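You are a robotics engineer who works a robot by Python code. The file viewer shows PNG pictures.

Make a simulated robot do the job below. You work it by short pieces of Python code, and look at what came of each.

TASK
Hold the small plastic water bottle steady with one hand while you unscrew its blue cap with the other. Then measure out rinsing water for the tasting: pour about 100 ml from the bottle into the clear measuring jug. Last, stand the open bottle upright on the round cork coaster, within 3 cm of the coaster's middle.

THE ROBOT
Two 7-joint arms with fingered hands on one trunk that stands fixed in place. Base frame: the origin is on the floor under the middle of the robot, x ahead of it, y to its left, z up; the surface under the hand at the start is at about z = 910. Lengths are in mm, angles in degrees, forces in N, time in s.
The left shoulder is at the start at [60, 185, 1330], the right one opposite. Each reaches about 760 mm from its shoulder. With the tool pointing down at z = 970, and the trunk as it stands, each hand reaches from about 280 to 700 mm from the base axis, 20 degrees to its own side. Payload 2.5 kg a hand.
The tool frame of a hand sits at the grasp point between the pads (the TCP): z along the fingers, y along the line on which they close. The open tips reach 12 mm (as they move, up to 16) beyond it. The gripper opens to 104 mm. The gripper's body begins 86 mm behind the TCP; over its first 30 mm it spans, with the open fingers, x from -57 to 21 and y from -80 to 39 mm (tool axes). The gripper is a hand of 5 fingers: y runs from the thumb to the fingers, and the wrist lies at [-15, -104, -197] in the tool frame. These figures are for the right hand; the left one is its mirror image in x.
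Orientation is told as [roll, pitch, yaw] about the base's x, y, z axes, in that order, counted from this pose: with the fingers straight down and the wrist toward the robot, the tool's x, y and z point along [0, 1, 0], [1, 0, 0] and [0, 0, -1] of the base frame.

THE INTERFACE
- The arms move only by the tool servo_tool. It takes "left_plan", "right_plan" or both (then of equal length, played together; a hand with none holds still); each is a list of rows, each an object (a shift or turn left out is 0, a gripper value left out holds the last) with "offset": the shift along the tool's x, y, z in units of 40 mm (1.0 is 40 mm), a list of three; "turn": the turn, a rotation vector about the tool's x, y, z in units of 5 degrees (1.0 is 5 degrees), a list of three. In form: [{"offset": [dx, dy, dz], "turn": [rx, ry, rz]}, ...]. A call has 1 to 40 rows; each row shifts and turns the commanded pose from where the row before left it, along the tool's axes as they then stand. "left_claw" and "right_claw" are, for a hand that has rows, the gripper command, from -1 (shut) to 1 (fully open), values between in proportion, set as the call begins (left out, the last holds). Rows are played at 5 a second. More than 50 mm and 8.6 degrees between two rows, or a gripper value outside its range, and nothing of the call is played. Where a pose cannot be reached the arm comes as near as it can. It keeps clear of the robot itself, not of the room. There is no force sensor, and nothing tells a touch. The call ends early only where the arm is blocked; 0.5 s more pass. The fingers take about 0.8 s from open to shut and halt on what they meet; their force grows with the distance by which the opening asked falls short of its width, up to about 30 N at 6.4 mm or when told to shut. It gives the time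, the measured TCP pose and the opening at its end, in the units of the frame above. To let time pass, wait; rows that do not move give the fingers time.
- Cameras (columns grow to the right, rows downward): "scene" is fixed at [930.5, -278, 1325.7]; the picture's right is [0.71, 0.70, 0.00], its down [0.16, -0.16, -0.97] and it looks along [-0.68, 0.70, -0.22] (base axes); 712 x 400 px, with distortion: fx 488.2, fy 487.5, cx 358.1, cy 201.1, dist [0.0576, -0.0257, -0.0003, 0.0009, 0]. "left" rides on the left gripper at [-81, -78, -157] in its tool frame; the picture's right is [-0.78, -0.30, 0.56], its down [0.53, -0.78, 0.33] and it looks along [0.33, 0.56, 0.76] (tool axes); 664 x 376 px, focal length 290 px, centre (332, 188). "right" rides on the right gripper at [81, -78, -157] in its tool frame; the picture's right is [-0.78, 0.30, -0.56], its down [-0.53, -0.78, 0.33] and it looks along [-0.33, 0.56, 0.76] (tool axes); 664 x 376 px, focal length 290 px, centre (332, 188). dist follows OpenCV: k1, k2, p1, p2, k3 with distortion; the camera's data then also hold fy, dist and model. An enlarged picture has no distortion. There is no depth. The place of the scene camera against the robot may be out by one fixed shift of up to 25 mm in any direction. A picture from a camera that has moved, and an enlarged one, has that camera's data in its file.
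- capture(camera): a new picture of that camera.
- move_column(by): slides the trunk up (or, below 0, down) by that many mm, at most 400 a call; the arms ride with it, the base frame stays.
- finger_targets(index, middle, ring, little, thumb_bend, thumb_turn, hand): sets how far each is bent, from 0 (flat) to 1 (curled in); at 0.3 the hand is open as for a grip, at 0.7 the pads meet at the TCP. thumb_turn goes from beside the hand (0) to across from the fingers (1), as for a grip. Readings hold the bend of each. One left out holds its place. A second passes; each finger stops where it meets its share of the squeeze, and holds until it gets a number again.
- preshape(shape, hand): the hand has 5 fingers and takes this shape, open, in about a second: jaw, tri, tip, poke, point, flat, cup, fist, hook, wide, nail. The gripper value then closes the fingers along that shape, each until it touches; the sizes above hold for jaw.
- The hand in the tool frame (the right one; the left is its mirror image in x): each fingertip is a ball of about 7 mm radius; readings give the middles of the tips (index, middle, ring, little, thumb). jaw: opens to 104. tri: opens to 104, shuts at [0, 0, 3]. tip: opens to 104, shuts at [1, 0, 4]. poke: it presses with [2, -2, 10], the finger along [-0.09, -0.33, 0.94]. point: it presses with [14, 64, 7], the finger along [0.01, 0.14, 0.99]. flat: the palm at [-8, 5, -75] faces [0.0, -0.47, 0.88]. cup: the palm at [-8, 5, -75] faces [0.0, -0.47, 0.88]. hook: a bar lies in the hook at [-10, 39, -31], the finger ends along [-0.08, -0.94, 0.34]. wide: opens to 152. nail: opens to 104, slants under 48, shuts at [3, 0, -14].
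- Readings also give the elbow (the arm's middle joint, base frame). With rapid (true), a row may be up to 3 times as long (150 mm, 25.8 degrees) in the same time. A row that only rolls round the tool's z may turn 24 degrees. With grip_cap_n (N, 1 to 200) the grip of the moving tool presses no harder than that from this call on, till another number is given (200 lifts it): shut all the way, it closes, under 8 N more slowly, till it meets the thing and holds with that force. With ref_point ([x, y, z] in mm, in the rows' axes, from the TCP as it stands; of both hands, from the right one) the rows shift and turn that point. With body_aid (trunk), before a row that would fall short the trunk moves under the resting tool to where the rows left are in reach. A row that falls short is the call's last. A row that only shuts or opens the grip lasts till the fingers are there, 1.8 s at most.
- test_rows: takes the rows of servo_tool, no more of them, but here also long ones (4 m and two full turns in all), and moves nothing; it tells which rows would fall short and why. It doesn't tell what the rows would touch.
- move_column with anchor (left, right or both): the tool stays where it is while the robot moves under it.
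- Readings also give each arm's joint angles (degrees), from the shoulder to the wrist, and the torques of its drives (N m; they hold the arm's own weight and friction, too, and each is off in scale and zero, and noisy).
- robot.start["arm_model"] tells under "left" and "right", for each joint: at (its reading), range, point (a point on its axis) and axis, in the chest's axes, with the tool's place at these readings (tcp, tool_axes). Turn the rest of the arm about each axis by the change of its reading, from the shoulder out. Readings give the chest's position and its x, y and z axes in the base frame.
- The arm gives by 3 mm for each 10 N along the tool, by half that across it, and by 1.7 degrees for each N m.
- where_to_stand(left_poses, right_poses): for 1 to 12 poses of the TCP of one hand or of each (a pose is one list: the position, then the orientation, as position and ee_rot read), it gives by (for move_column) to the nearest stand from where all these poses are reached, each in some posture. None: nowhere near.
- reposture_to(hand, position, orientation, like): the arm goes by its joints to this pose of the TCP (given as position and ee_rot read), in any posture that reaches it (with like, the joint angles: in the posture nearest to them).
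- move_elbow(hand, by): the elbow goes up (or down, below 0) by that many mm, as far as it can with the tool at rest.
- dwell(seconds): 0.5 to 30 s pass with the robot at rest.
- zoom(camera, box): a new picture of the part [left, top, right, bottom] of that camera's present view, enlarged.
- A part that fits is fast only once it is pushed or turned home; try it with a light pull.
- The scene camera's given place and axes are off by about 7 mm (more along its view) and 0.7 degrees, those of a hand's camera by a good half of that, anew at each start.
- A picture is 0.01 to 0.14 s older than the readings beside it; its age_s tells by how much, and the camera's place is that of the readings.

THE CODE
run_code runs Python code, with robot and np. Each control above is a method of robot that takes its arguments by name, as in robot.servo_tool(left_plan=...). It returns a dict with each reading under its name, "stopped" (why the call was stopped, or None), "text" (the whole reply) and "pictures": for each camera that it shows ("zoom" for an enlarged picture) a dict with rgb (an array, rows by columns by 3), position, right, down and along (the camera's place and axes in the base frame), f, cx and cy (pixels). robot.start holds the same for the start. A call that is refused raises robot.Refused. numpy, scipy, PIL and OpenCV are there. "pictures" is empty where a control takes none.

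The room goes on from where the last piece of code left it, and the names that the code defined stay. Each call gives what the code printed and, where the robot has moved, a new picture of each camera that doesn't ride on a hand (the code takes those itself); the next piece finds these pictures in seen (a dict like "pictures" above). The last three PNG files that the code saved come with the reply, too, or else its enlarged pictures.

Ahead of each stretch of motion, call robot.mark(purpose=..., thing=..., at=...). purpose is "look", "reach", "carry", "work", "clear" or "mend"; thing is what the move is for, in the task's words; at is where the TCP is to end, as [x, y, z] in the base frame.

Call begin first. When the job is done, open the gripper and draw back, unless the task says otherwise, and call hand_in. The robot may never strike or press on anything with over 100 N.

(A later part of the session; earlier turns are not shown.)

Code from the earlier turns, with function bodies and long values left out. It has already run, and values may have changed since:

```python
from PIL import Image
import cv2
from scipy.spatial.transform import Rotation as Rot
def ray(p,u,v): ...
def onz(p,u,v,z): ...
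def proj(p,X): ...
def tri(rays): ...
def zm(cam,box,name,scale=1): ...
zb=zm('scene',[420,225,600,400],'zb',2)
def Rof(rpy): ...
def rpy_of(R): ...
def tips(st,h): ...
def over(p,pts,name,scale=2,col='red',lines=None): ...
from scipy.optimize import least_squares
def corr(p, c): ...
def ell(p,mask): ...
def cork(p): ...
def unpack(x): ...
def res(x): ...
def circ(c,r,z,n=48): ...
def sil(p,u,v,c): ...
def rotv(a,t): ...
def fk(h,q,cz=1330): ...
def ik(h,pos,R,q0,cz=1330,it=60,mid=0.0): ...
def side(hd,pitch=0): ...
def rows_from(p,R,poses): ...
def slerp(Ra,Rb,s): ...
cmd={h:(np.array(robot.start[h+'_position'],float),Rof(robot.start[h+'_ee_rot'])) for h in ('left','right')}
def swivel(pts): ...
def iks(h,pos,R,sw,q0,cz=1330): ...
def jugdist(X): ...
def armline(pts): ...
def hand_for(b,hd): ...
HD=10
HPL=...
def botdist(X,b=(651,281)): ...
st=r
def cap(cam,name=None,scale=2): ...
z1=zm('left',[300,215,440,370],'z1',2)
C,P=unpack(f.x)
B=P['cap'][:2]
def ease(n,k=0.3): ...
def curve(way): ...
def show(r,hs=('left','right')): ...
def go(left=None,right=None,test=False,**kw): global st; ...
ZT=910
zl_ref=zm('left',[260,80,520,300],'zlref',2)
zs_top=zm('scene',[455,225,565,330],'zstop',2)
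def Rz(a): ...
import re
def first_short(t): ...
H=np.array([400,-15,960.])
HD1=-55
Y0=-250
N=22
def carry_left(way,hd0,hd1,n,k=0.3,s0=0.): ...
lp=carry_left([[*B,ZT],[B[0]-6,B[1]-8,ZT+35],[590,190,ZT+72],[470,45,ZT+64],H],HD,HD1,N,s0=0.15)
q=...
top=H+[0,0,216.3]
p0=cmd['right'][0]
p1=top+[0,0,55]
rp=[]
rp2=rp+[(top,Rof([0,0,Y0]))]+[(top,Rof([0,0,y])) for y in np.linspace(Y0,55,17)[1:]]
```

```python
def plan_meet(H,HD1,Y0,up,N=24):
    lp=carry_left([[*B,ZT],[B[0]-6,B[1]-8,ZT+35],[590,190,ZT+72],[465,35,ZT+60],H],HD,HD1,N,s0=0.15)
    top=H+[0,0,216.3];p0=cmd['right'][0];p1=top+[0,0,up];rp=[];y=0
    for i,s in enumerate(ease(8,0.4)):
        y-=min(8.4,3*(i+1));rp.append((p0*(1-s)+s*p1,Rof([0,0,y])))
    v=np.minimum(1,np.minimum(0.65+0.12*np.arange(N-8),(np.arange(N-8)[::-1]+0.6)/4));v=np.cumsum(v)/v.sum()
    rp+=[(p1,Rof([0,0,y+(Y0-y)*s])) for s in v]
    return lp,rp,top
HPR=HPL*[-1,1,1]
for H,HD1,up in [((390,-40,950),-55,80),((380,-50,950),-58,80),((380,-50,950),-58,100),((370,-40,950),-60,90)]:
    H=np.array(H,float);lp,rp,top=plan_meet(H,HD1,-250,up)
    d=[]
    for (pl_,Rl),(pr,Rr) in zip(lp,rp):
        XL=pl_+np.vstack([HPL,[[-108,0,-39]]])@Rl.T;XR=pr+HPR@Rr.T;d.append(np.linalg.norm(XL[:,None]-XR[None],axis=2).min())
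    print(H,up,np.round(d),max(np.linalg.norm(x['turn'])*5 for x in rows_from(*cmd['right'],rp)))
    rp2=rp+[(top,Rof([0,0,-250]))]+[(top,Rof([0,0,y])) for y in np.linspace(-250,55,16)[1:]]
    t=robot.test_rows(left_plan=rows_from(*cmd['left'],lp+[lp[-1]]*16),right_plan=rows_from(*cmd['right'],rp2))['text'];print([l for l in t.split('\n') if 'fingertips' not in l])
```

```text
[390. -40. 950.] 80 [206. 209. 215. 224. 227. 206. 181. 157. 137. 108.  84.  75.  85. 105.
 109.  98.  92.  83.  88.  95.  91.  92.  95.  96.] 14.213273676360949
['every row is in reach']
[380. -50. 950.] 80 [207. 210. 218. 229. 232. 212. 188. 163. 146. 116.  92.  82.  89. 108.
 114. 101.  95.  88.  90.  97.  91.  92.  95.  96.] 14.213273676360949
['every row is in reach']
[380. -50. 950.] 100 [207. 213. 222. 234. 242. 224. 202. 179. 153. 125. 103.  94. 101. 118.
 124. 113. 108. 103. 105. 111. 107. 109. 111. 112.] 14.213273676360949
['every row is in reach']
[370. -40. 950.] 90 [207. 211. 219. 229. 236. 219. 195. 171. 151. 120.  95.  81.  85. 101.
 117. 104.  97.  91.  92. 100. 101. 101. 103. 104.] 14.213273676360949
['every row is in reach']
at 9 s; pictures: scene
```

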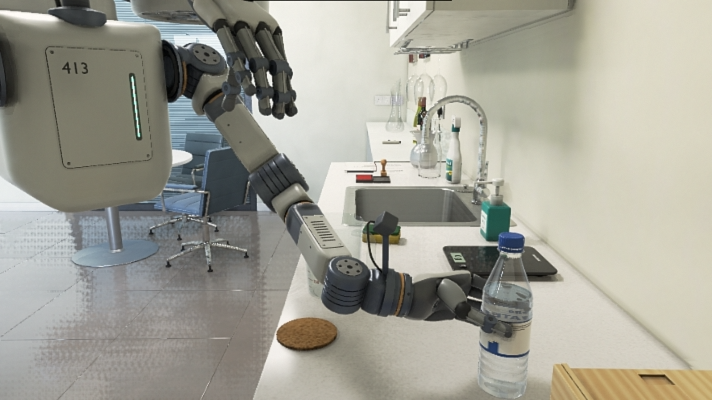

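```python
H=np.array([390,-40,950.]);HD1=-55;Y0=-250
lp,rp,top=plan_meet(H,HD1,Y0,80)
robot.mark(purpose='reach',thing='blue cap',at=[float(x) for x in top])
r=robot.preshape(shape='tri',hand='right');show(r,['right'])
robot.mark(purpose='carry',thing='water bottle',at=[float(x) for x in lp[-1][0]])
r=go(left=lp,right=rp)
zl3=zm('left',[260,80,520,300],'zl3',2);R3=cap('right','r3')
zs3=zm('scene',[130,90,330,330],'zs3',2)
```

```text
t 10.1 stopped None chest [1.2, -0.3, 1330.8]
right [439.1, 52.2, 1288.9] [0.0, 0.0, 0.0] w 101.8 q [115.4, 11.2, -85.4, 95.3, -101.2, 93.3, -96.7] elbow [302.3, -216.9, 1445.5] 
   bend [0.31, 0.3, 0.93, 0.92, 0.3, 0.97] tips [[9.8, 57.7, 3.3], [-9.0, 60.2, 4.2], [-25.5, -7.2, -52.5], [-36.8, -9.9, -55.7], [0.0, -58.9, 2.2]] 
   tq [8.85, 0.72, 4.02, -2.04, -0.7, -0.08, 0.05]
left err [-0.8 -0.1  0.2] [-0.1  0.1 -0.1]
right err [1.6 0.2 0.4] [0.1 0.  0.1]
["left joints allow a turn about the tool's z of: [360.0, -40.0]", "right joints allow a turn about the tool's z of: [50.0, -310.0]"]
t 15.3 stopped None chest [0.6, 0.2, 1329.7]
left [394.9, -48.3, 1053.2] [-75.0, 0.1, 34.9] w 43.7 q [12.9, 29.2, -71.6, 117.9, 127.4, 58.7, -20.7] elbow [117.2, 298.8, 1094.8] 
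   bend [0.52, 0.5, 0.49, 0.54, 0.55, 1.0] tips [[-5.9, 30.2, 4.7], [11.4, 32.7, 4.1], [27.1, 34.1, 1.1], [41.6, 30.2, -12.5], [0.4, -33.4, 3.7]] 
   tq [7.06, -0.92, 2.44, 7.4, -2.34, -0.39, 0.06]
right [391.6, -39.8, 1246.7] [0.0, -0.1, 110.1] w 101.8 q [132.2, 29.2, -127.8, 90.5, -16.6, 66.0, 103.4] elbow [251.1, -302.4, 1482.6] 
   bend [0.31, 0.3, 0.95, 0.96, 0.3, 0.97] tips [[9.8, 57.7, 3.3], [-9.0, 60.2, 4.2], [-25.8, -7.1, -54.4], [-36.3, -7.6, -60.4], [0.2, -59.8, 1.6]] 
   tq [8.09, -0.53, 3.48, -3.2, 0.72, -0.2, 0.12]
zl3 (376, 664, 3) 495.0 232.9 184.6
zs3 (398, 712, 3) 810.5 566.7 184.0
at 15 s; pictures: scene, zl3.png, r3.png, zs3.png
```

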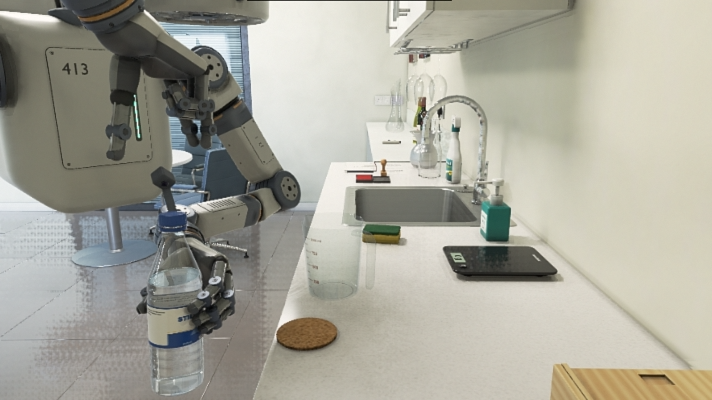

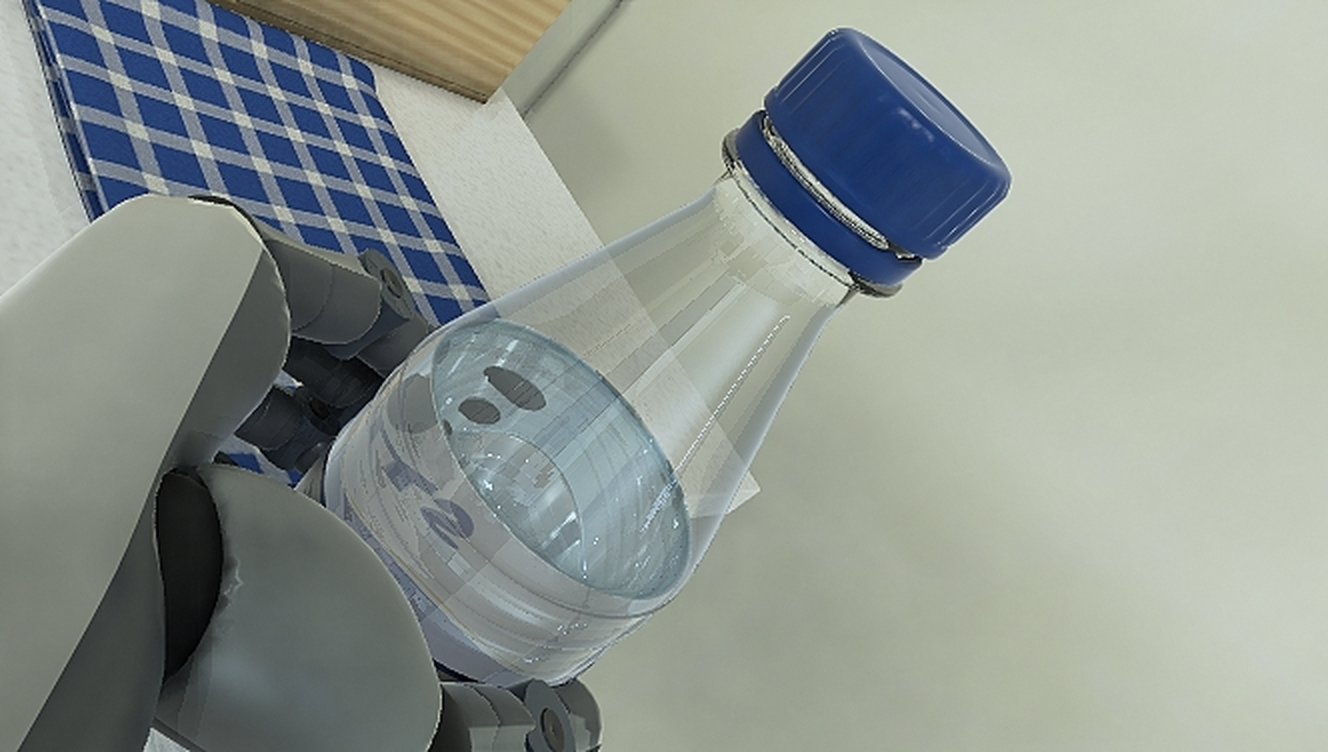

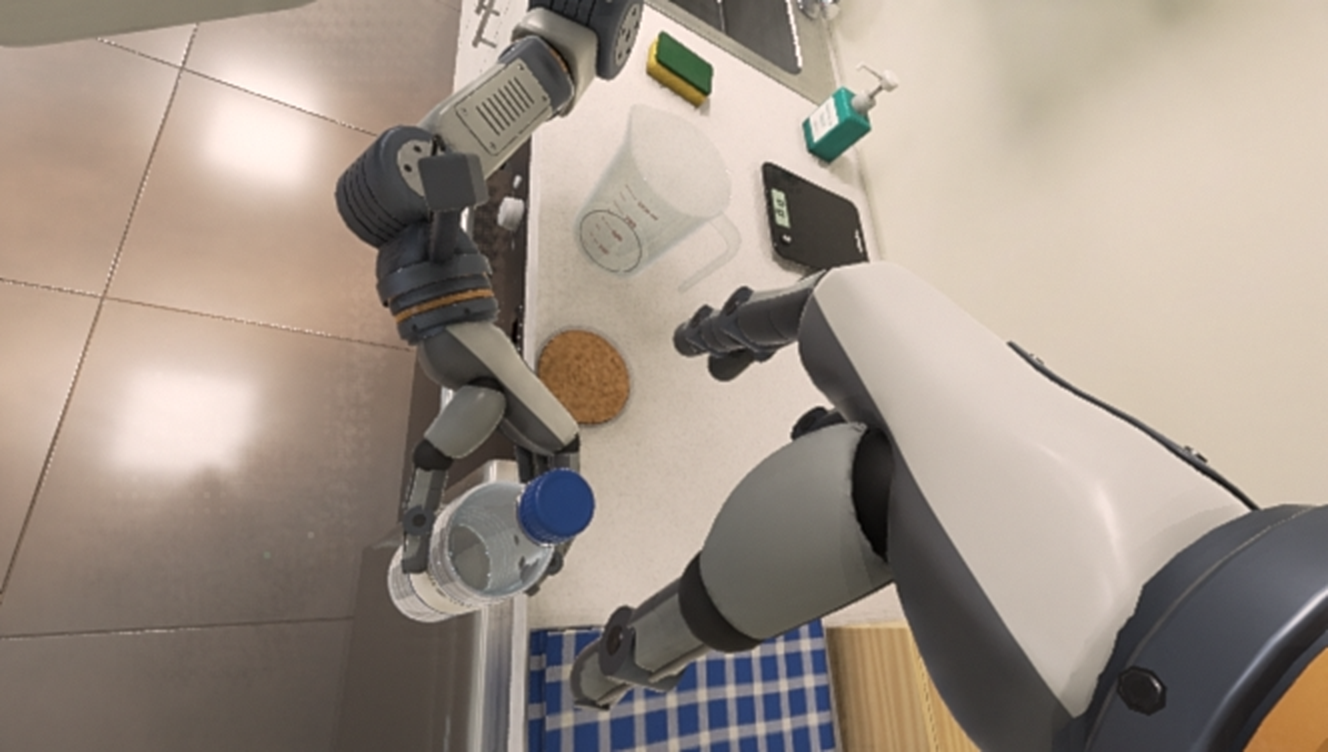

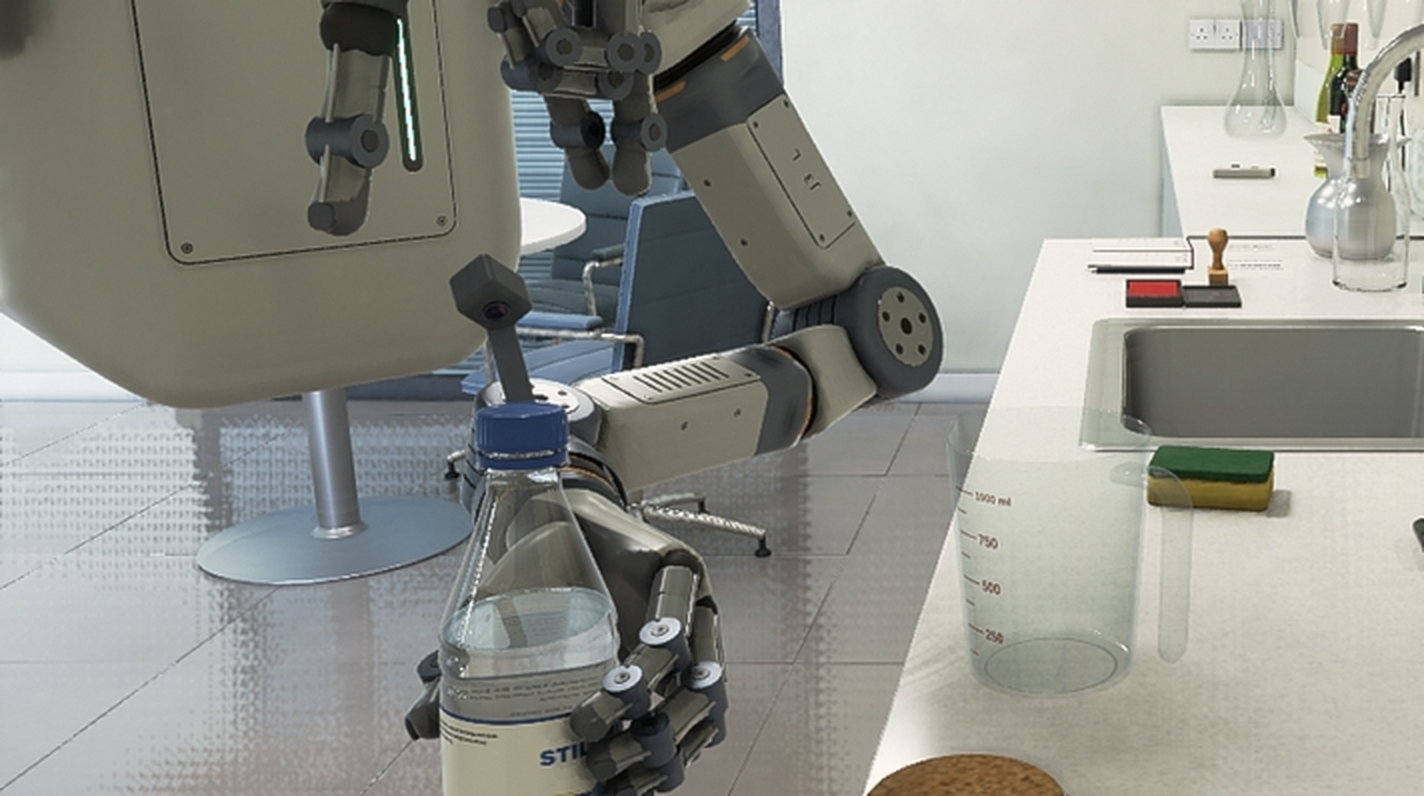

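```python
zr3=zm('right',[180,215,320,325],'zr3',2)
zs4=zm('scene',[110,195,240,400],'zs4',3)
zs5=zm('scene',[115,195,235,262],'zs5',2)
```

```text
zr3 (376, 664, 3) 990.0 612.3 -92.3
zs4 (398, 712, 3) 955.3 697.5 11.8
zs5 (398, 712, 3) 2902.7 1435.4 36.2
at 15 s; pictures: zr3.png, zs5.png
```

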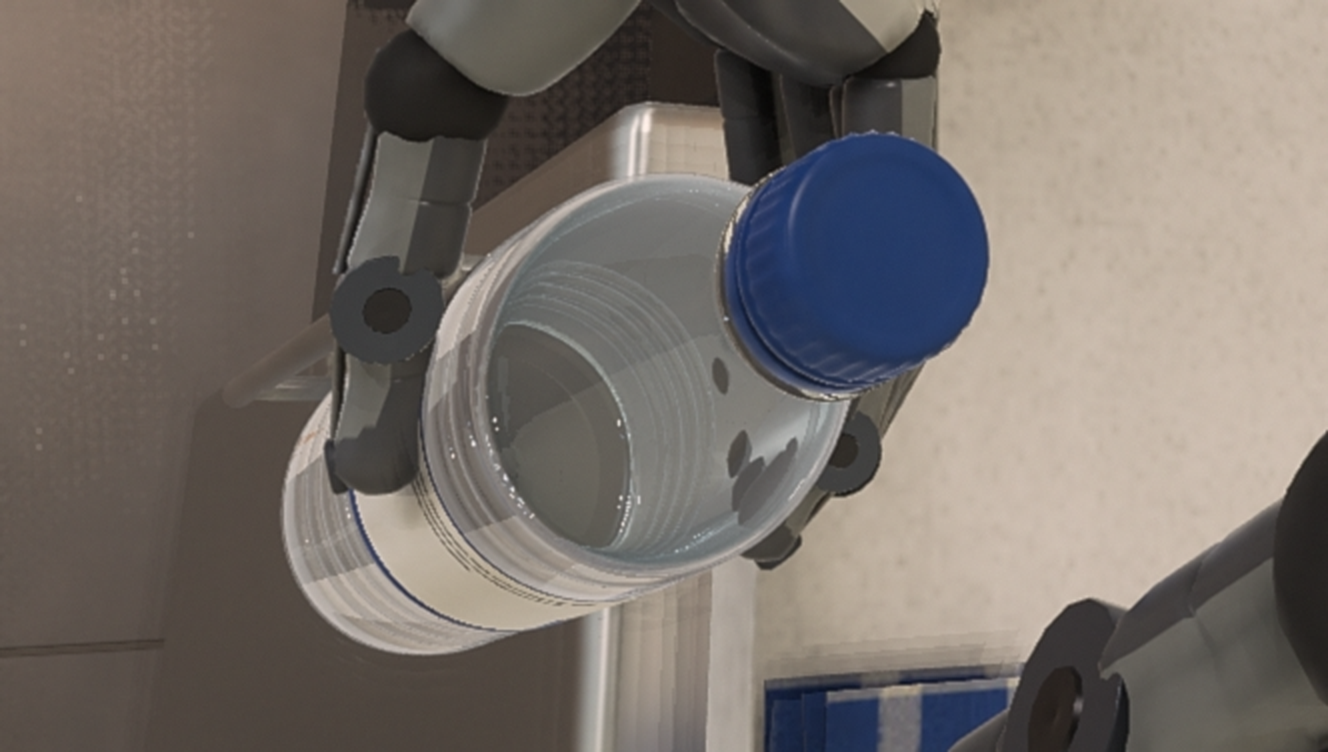

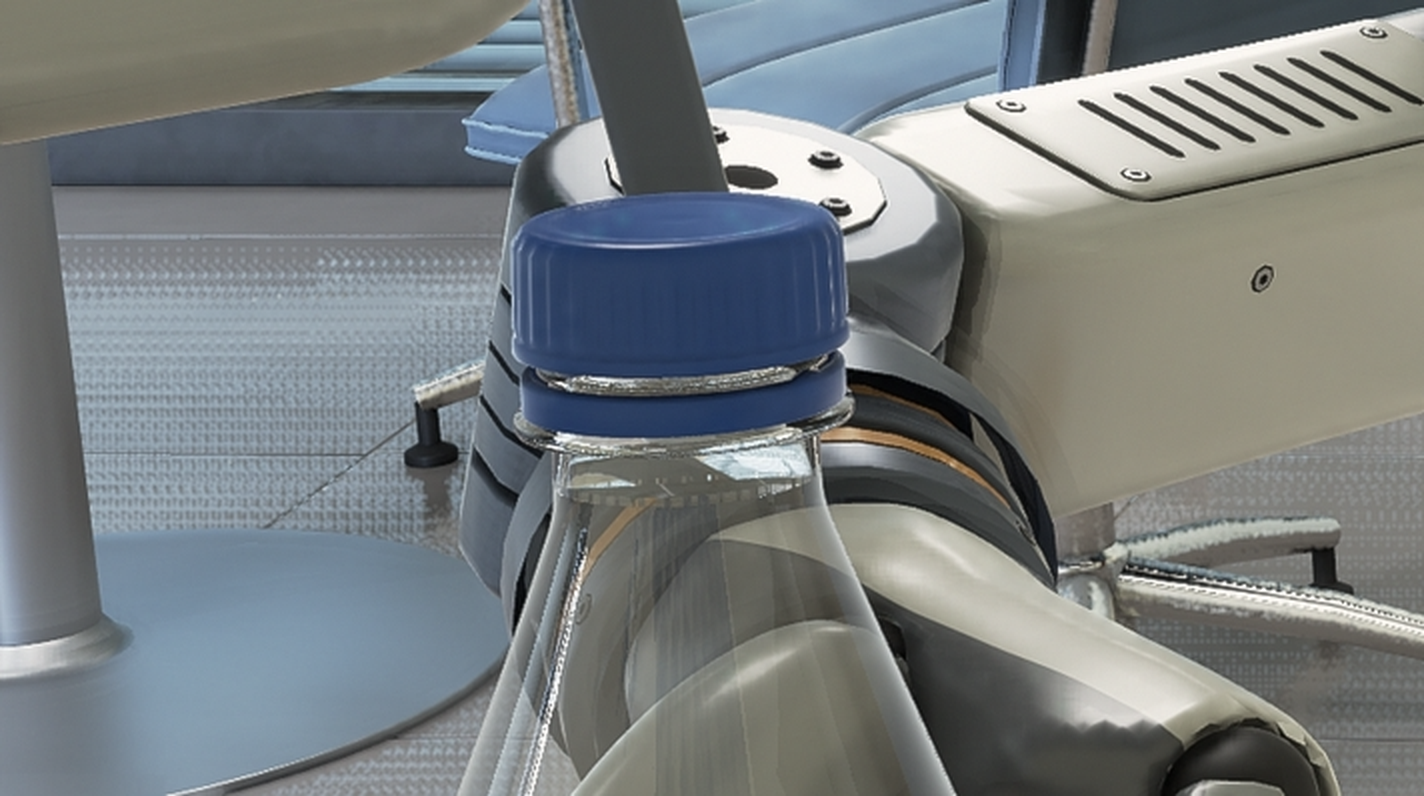

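```python
def bluemask(p,near):
    a=p['rgb'].astype(float);m=(a[...,2]-a[...,0]>35)&(a[...,2]>1.9*a[...,0])&(a[...,2]>1.35*a[...,1])
    m=cv2.morphologyEx(m.astype(np.uint8),cv2.MORPH_OPEN,np.ones((2,2),np.uint8))
    n,lab=cv2.connectedComponents(cv2.dilate(m,np.ones((9,9),np.uint8)));k=lab[int(near[1]),int(near[0])]
    return (lab==k)&(m>0)
TH=np.linspace(0,2*np.pi,36,endpoint=False);DIR=np.c_[np.cos(TH),np.sin(TH)]
def supp(mask):
    v,u=np.nonzero(mask);return (np.c_[u+0.0,v+0.0]@DIR.T).max(0)+0.5
def frame(a):
    a=a/np.linalg.norm(a);x=np.cross([0,1.,0.01],a);x/=np.linalg.norm(x);return np.c_[x,np.cross(a,x),a]
def revolve(c,a,prof,n=60):
    F=frame(a);t=np.linspace(0,2*np.pi,n,endpoint=False)
    return np.vstack([c+np.c_[r*np.cos(t),r*np.sin(t),np.full(n,z)]@F.T for r,z in prof])
def capprof(rc=15.6,hh=18): return [(rc-2.2,0),(rc-.8,-.6),(rc-.15,-2),(rc,-12.3),(rc-.4,-hh)]
def capres(p,h,c,a,prof):
    d=np.linalg.norm(c-p['position'])/p['f']
    return ((proj(p,revolve(c,a,prof))@DIR.T).max(0)-h)*d
def axres(p,uvs,c,a):
    out=[]
    for (u1,v1),(u2,v2) in uvs:
        ds=[]
        for u,v in ((u1,v1),(u2,v2)):
            o,d=ray(p,u,v);n=np.cross(d,a);n/=np.linalg.norm(n);ds.append((o-c)@n)
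        out.append((ds[0]+ds[1])/2)
    return np.array(out)
# standing bottle first: calibrates the cap model
V0=[(corr(zl_ref,C['l']),supp(bluemask(zl_ref,(460,80)))),(corr(zs_top,C['s']),supp(bluemask(zs_top,(362,65)))),(corr(z1,C['l']),supp(bluemask(z1,(400,95))))]
f0=least_squares(lambda x:np.concatenate([capres(p,h,x[:3],np.array([0,0,1.]),capprof(*x[3:])) for p,h in V0]),[*B,1126,15.6,18]);print(f0.x,[np.abs(x).max().round(1) for x in f0.fun.reshape(3,-1)])
CP=capprof(*f0.x[3:])
V=[(corr(zl3,C['l']),supp(bluemask(zl3,(440,70)))),(corr(zs5,C['s']),supp(bluemask(zs5,(340,150)))),(corr(zr3,C['r']),supp(bluemask(zr3,(440,125))))]
im=Image.fromarray(zs4['rgb']).crop((150,0,560,398)).resize((820,796),Image.LANCZOS);im.save('a.png')
for i,(p,h) in enumerate(V):
    f1=least_squares(lambda x:capres(p,h,x[:3],np.r_[x[3:],1],CP),[*top,0,0]);print(i,f1.x[:3],np.degrees(f1.x[3:]),np.abs(f1.fun).max())
f1=least_squares(lambda x:np.concatenate([capres(p,h,x[:3],np.r_[x[3:],1],CP) for p,h in V]),[*top,0,0]);print(f1.x[:3],np.degrees(f1.x[3:]),[np.abs(x).max().round(1) for x in f1.fun.reshape(3,-1)])
BP=[(15.6,0),(15.6,-12.5),(30,-77),(32.3,-103),(32.3,-151),(31,-209)]
def drawb(p,c,a,name,prof=BP):
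    L=[revolve(c,a,[x]) for x in prof];over(p,None,name,lines=[np.vstack([l,l[:1]]) for l in L])
c,a=f1.x[:3],np.r_[f1.x[3:],1]
drawb(corr(zs4,C['s']),c,a,'a');drawb(V[0][0],c,a,'b');drawb(V[2][0],c,a,'c')
```

```text
[ 653.6  282.9 1126.2   14.8   18.5] [np.float64(1.8), np.float64(1.1), np.float64(1.8)]
0 [ 390.4  -35.1 1163. ] [0.3 3.2] 0.9925147799163363
1 [ 372.8  -28.4 1160.7] [-0.1  3.7] 1.3336237172692103
2 [ 384.5  -38.3 1173.4] [-3.6 -5. ] 0.47028315018049854
[ 386.3  -33.5 1164.2] [-0.4  3.2] [np.float64(2.2), np.float64(2.7), np.float64(1.2)]
at 15 s; pictures: a.png, b.png, c.png
```

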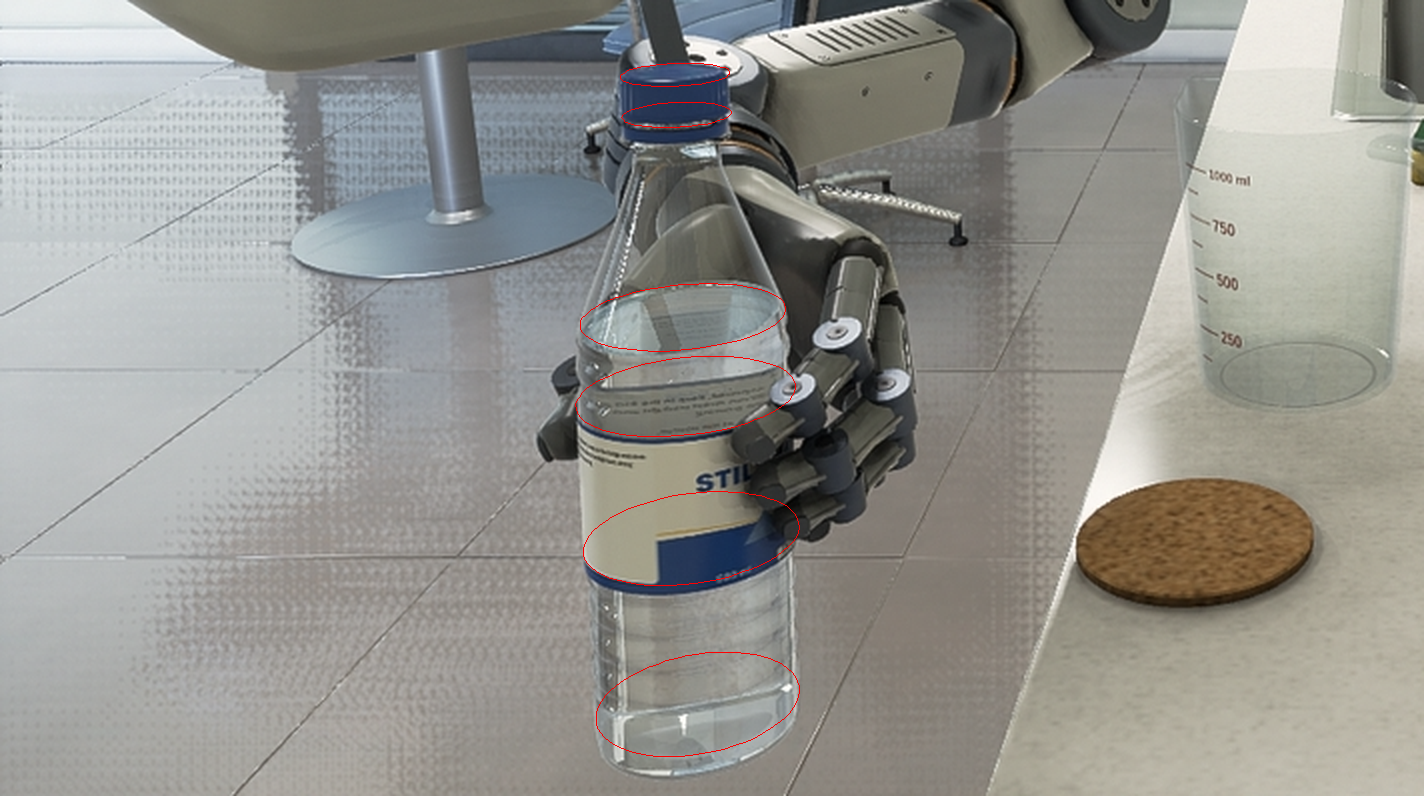

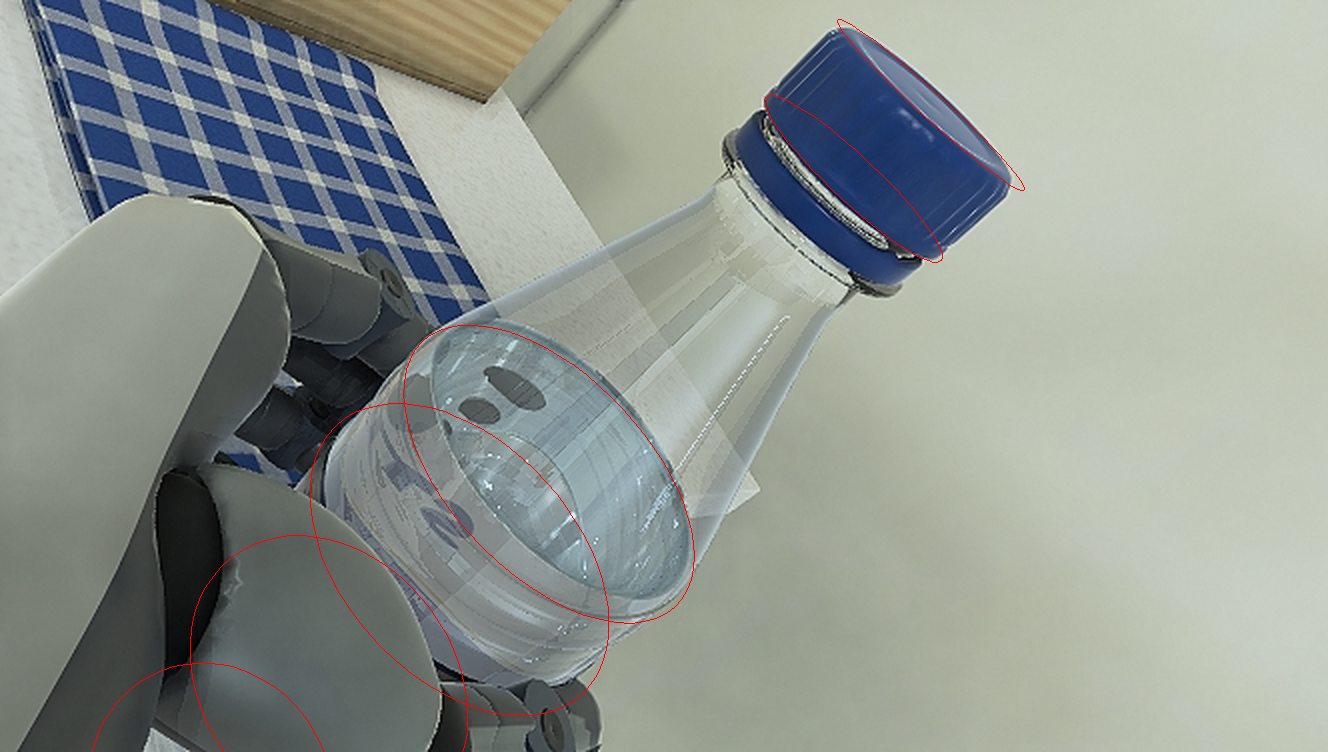

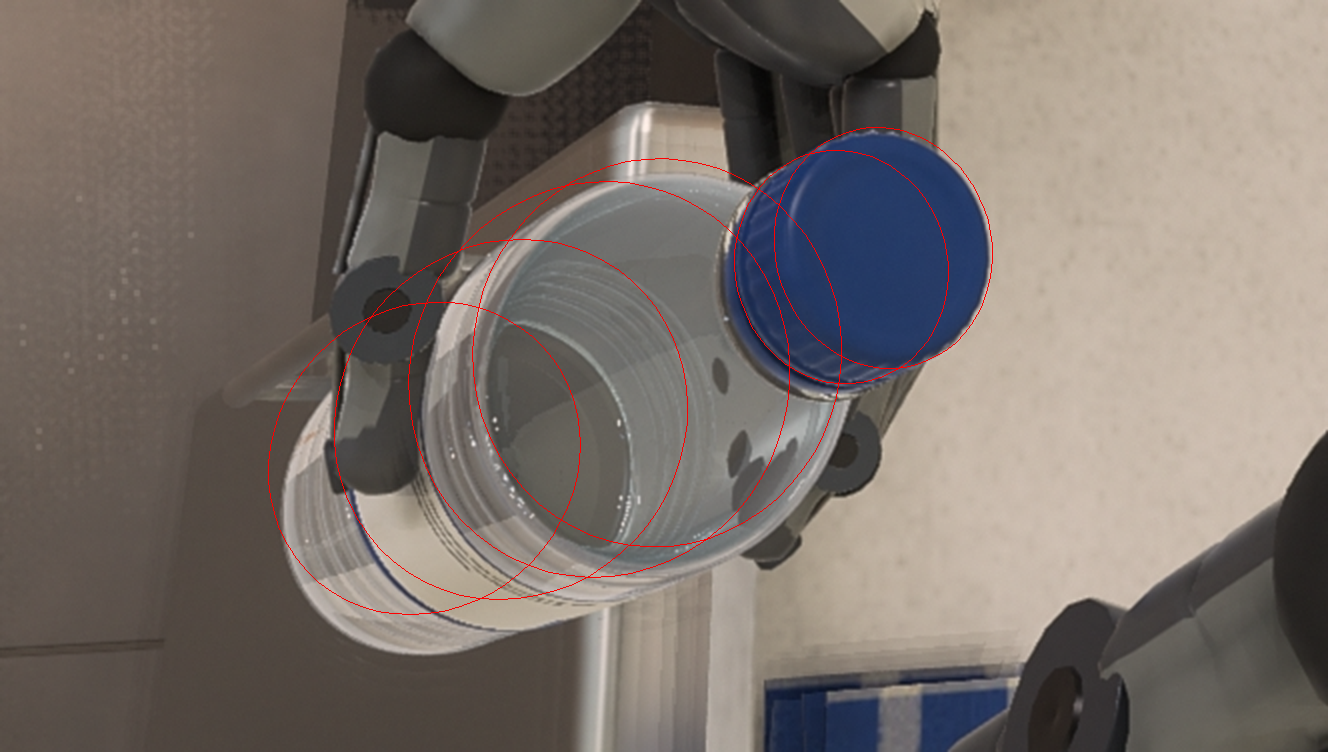

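```python
def bluemask(p,near,rad=None):
    a=p['rgb'].astype(float);m=(a[...,2]-a[...,0]>28)&(a[...,2]>1.55*a[...,0])&(a[...,2]>1.3*a[...,1])
    m=cv2.morphologyEx(m.astype(np.uint8),cv2.MORPH_OPEN,np.ones((2,2),np.uint8))
    if rad is not None:
        yy,xx=np.mgrid[:m.shape[0],:m.shape[1]];m[(xx-near[0])**2+(yy-near[1])**2>rad**2]=0
    n,lab=cv2.connectedComponents(cv2.dilate(m,np.ones((13,13),np.uint8)));k=lab[int(near[1]),int(near[0])]
    return (lab==k)&(m>0)
M=[bluemask(zl3,(440,70)),bluemask(zs5,(340,155),98),bluemask(zr3,(440,125)),bluemask(zl_ref,(460,80)),bluemask(zs_top,(362,65),62),bluemask(z1,(400,95))]
ims=[]
for p,m in zip([zl3,zs5,zr3,zl_ref,zs_top,z1],M):
    v,u=np.nonzero(m);cu,cv_=int(u.mean()),int(v.mean());x=p['rgb'].copy();cs,_=cv2.findContours(m.astype(np.uint8),cv2.RETR_EXTERNAL,cv2.CHAIN_APPROX_NONE);cv2.drawContours(x,cs,-1,(255,0,0),1)
    ims.append(np.array(Image.fromarray(x).crop((cu-110,cv_-100,cu+110,cv_+100)).resize((440,400))))
Image.fromarray(np.vstack([np.hstack(ims[:3]),np.hstack(ims[3:])])).save('m.png')
V0=[(corr(zl_ref,C['l']),supp(M[3])),(corr(zs_top,C['s']),supp(M[4])),(corr(z1,C['l']),supp(M[5]))]
f0=least_squares(lambda x:np.concatenate([capres(p,h,x[:3],np.array([0,0,1.]),capprof(*x[3:])) for p,h in V0]),[*B,1126,15.6,18]);print(f0.x,[np.abs(x).max().round(1) for x in f0.fun.reshape(3,-1)])
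CP=capprof(*f0.x[3:]);c0=f0.x[:3]
def oncirc(p,uv,c,a,r,z):
    Q=proj(p,revolve(c,a,[(r,z)],720));d=np.linalg.norm(c+a/np.linalg.norm(a)*z-p['position'])/p['f']
    return np.array([np.hypot(*(Q-np.array(x)/2).T).min()*d for x in uv])
zbc=corr(zb,C['s'])
for uv in ([(574,545),(620,585),(700,606),(760,602),(798,582)],[(584,392),(640,428),(700,443),(760,443),(812,422)]):
    ff=least_squares(lambda x:oncirc(zbc,uv,c0,np.array([0,0,1.]),x[0],x[1]),[32.3,-150 if uv[0][1]>500 else -102],diff_step=1e-2);print(ff.x,ff.fun)
V=[(corr(zl3,C['l']),supp(M[0])),(corr(zs5,C['s']),supp(M[1])),(corr(zr3,C['r']),supp(M[2]))]
zs4c=corr(zs4,C['s'])
def rs(x):
    c,a=x[:3],np.r_[np.radians(x[3:5]),1]
    return np.r_[np.concatenate([capres(p,h,c,a,CP) for p,h in V])/3,oncirc(V[2][0],[(352,495),(385,572),(440,618),(500,632)],c,a,32.3,-151),oncirc(zs4c,[(584,565),(610,585),(670,595),(740,585),(790,552)],c,a,32.3,-151),oncirc(zs4c,[(580,418),(610,436),(660,440),(730,432)],c,a,32.3,-102)]
f1=least_squares(rs,[386,-33.5,1164,-3,4],x_scale=1,diff_step=None);print(f1.x,[np.abs(x).max().round(1)*3 for x in f1.fun[:108].reshape(3,-1)],f1.fun[108:])
c,a=f1.x[:3],np.r_[np.radians(f1.x[3:]),1];a/=np.linalg.norm(a)
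drawb(zs4c,c,a,'a');drawb(V[2][0],c,a,'c')
```

```text
[ 653.9  283.  1126.2   15.1   18.6] [np.float64(1.8), np.float64(1.1), np.float64(1.4)]
[  33.1 -152.1] [0.3 0.1 0.  0.1 0.3]
[  33.1 -102.1] [0.3 0.1 0.3 0.1 0.2]
[ 386.7  -33.8 1163.8   -2.6    3.9] [np.float64(0.8999999999999999), np.float64(2.4000000000000004), np.float64(1.2000000000000002)] [0.5 0.2 0.1 0.4 0.3 0.2 0.9 1.3 1.1 0.2 1.1 1.1 1.3]
at 15 s; pictures: m.png, a.png, c.png
```

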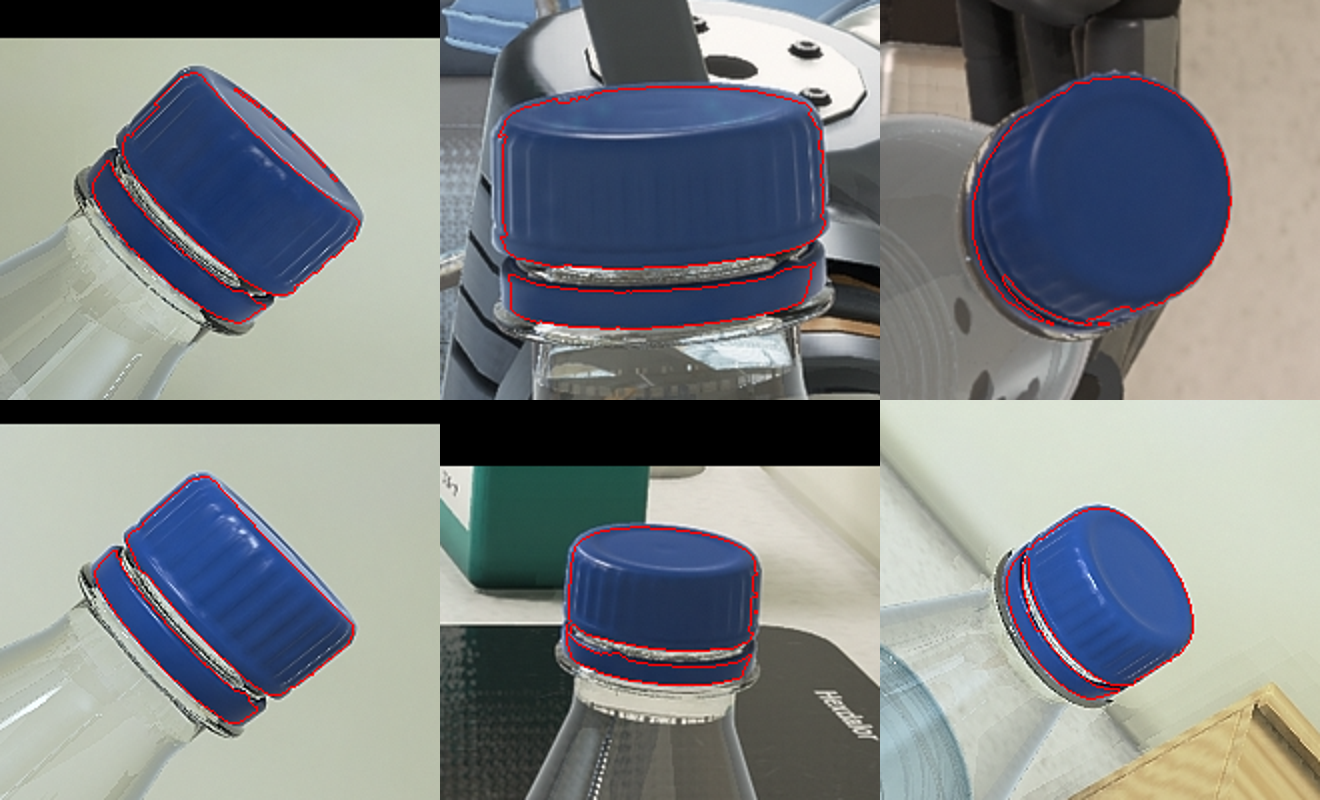

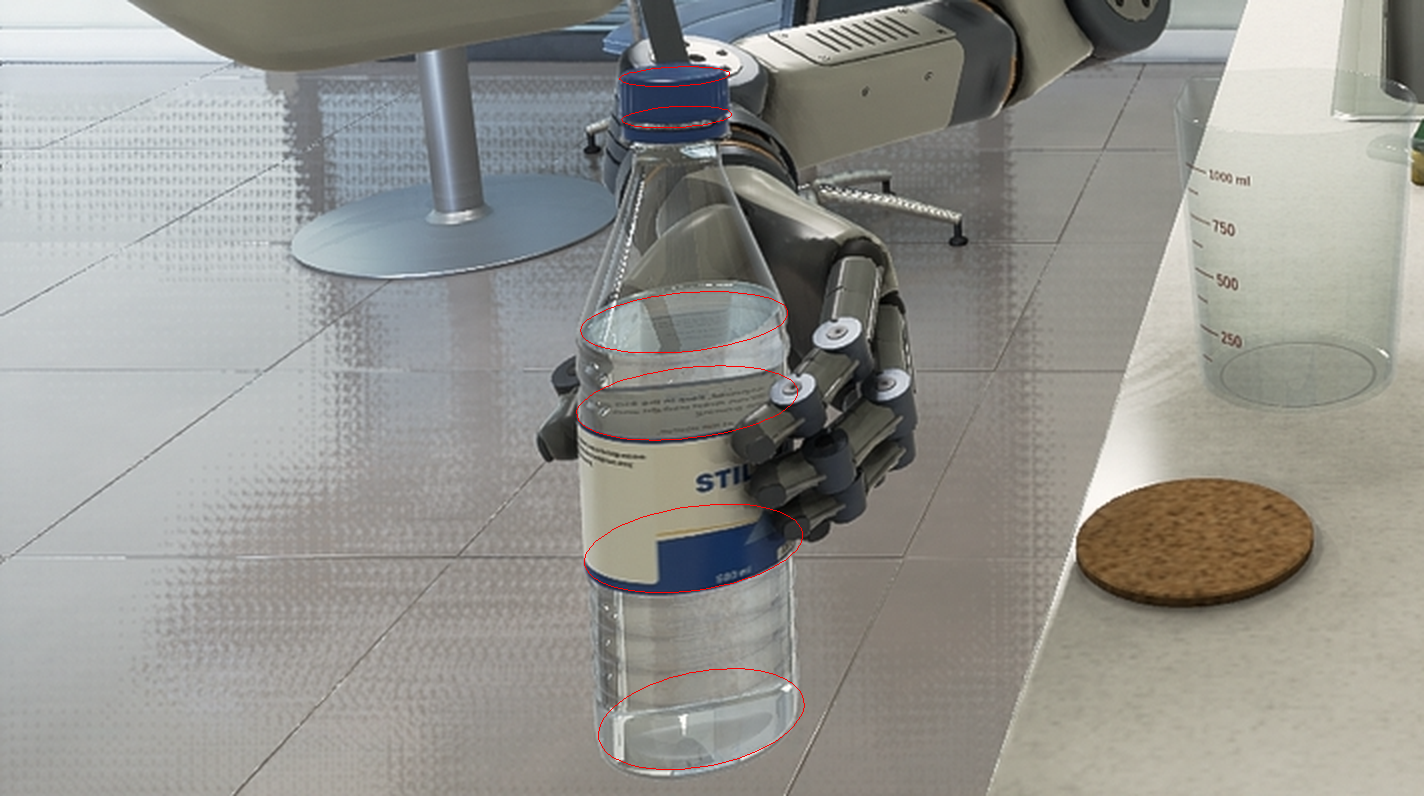

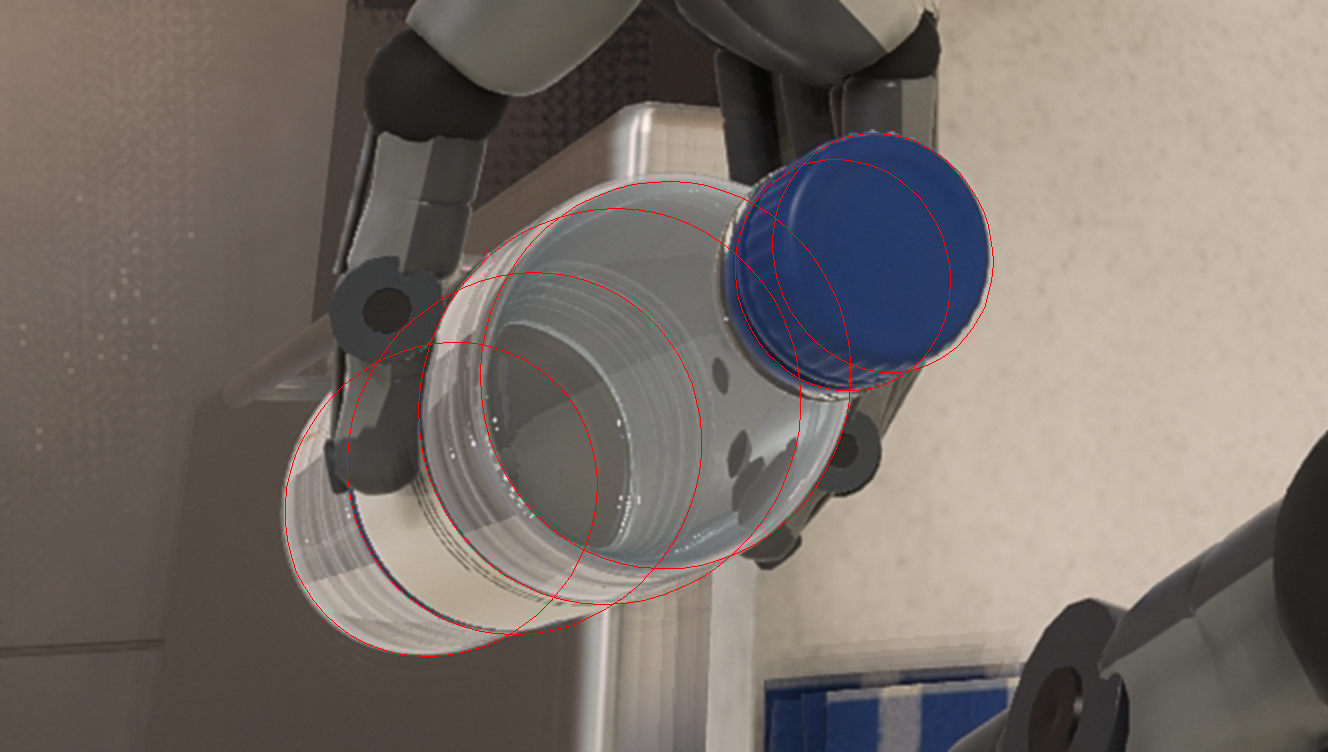

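```python
def pose(h,s=None):
    s=s or st;return np.array(s[h+'_position'],float),Rof(s[h+'_ee_rot'])
pL,RL=pose('left');c_h=RL.T@(c-pL);a_h=RL.T@a;print('in hand',c_h,a_h*100)
def align(a,b):
    v=np.cross(a,b);return Rot.from_rotvec(v/np.linalg.norm(v)*np.arctan2(np.linalg.norm(v),a@b)).as_matrix()
Q=align(a,np.array([0,0,1.]));ctar=np.array([387.,-37,1164])
pc,Rc=cmd['left'];pn=ctar+Q@(pc-c);Rn=Q@Rc
pr0,Rr0=cmd['right'];errR=pose('right')[0]-pr0
tR=ctar-[0,0,2.5]-0.6*errR
n=8
lp=[(pc*(1-s)+s*pn,slerp(Rc,Rn,s)) for s in np.r_[ease(5),1,1,1]]
rp=[(np.r_[pr0[:2]+(tR-pr0)[:2]*min(1,s*1.6),pr0[2]*(1-s)+s*tR[2]],Rr0) for s in ease(n)]
robot.mark(purpose='reach',thing='blue cap',at=[float(x) for x in tR])
r=go(left=lp,right=rp,right_claw=0.1)
zl4=zm('left',[330,40,590,260],'zl4',2);zr4=zm('right',[240,150,420,330],'zr4',2);zs5=zm('scene',[115,180,235,247],'zs5',2)
```

```text
in hand [-102.5    1.4  -44.6] [-94.1   0.  -33.7]
left err [ 0.5  0.4 -0.1] [-0.1  0.3 -0.1]
right err [ 1.1  1.2 -1.2] [-0.1  0.2  0.2]
["left joints allow a turn about the tool's z of: [240.0, -40.0]", "right joints allow a turn about the tool's z of: [40.0, -310.0]"]
t 17.3 stopped None chest [0.8, 1.8, 1330.3]
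left [391.4, -43.3, 1052.1] [-70.2, 0.2, 34.9] w 43.7 q [13.7, 29.9, -71.7, 121.3, 133.6, 62.3, -28.0] elbow [123.0, 304.8, 1093.9] 
   bend [0.52, 0.5, 0.49, 0.54, 0.55, 1.0] tips [[-5.9, 30.2, 4.7], [11.4, 32.7, 4.1], [27.3, 34.7, 0.8], [41.6, 30.2, -12.5], [0.4, -33.4, 3.7]] 
   tq [6.95, -1.18, 2.44, 7.22, -2.46, -0.46, 0.07]
right [387.1, -35.9, 1160.1] [0.2, 0.0, 110.2] w 56.0 q [120.6, 31.3, -127.0, 96.5, -26.0, 54.8, 102.8] elbow [267.9, -312.8, 1441.7] 
   bend [0.48, 0.48, 0.95, 0.96, 0.48, 1.0] tips [[9.1, 35.2, 3.3], [-8.3, 35.1, 4.4], [-25.8, -7.1, -54.4], [-36.3, -7.6, -60.4], [-0.1, -35.6, 3.2]] 
   tq [8.65, -0.64, 4.11, -1.95, 0.53, -0.23, 0.09]
zl4 (376, 664, 3) 495.0 113.2 252.9
zr4 (376, 664, 3) 605.0 336.2 79.4
zs5 (398, 712, 3) 2902.7 1435.4 125.0
at 17 s; pictures: scene, zl4.png, zr4.png, zs5.png
```

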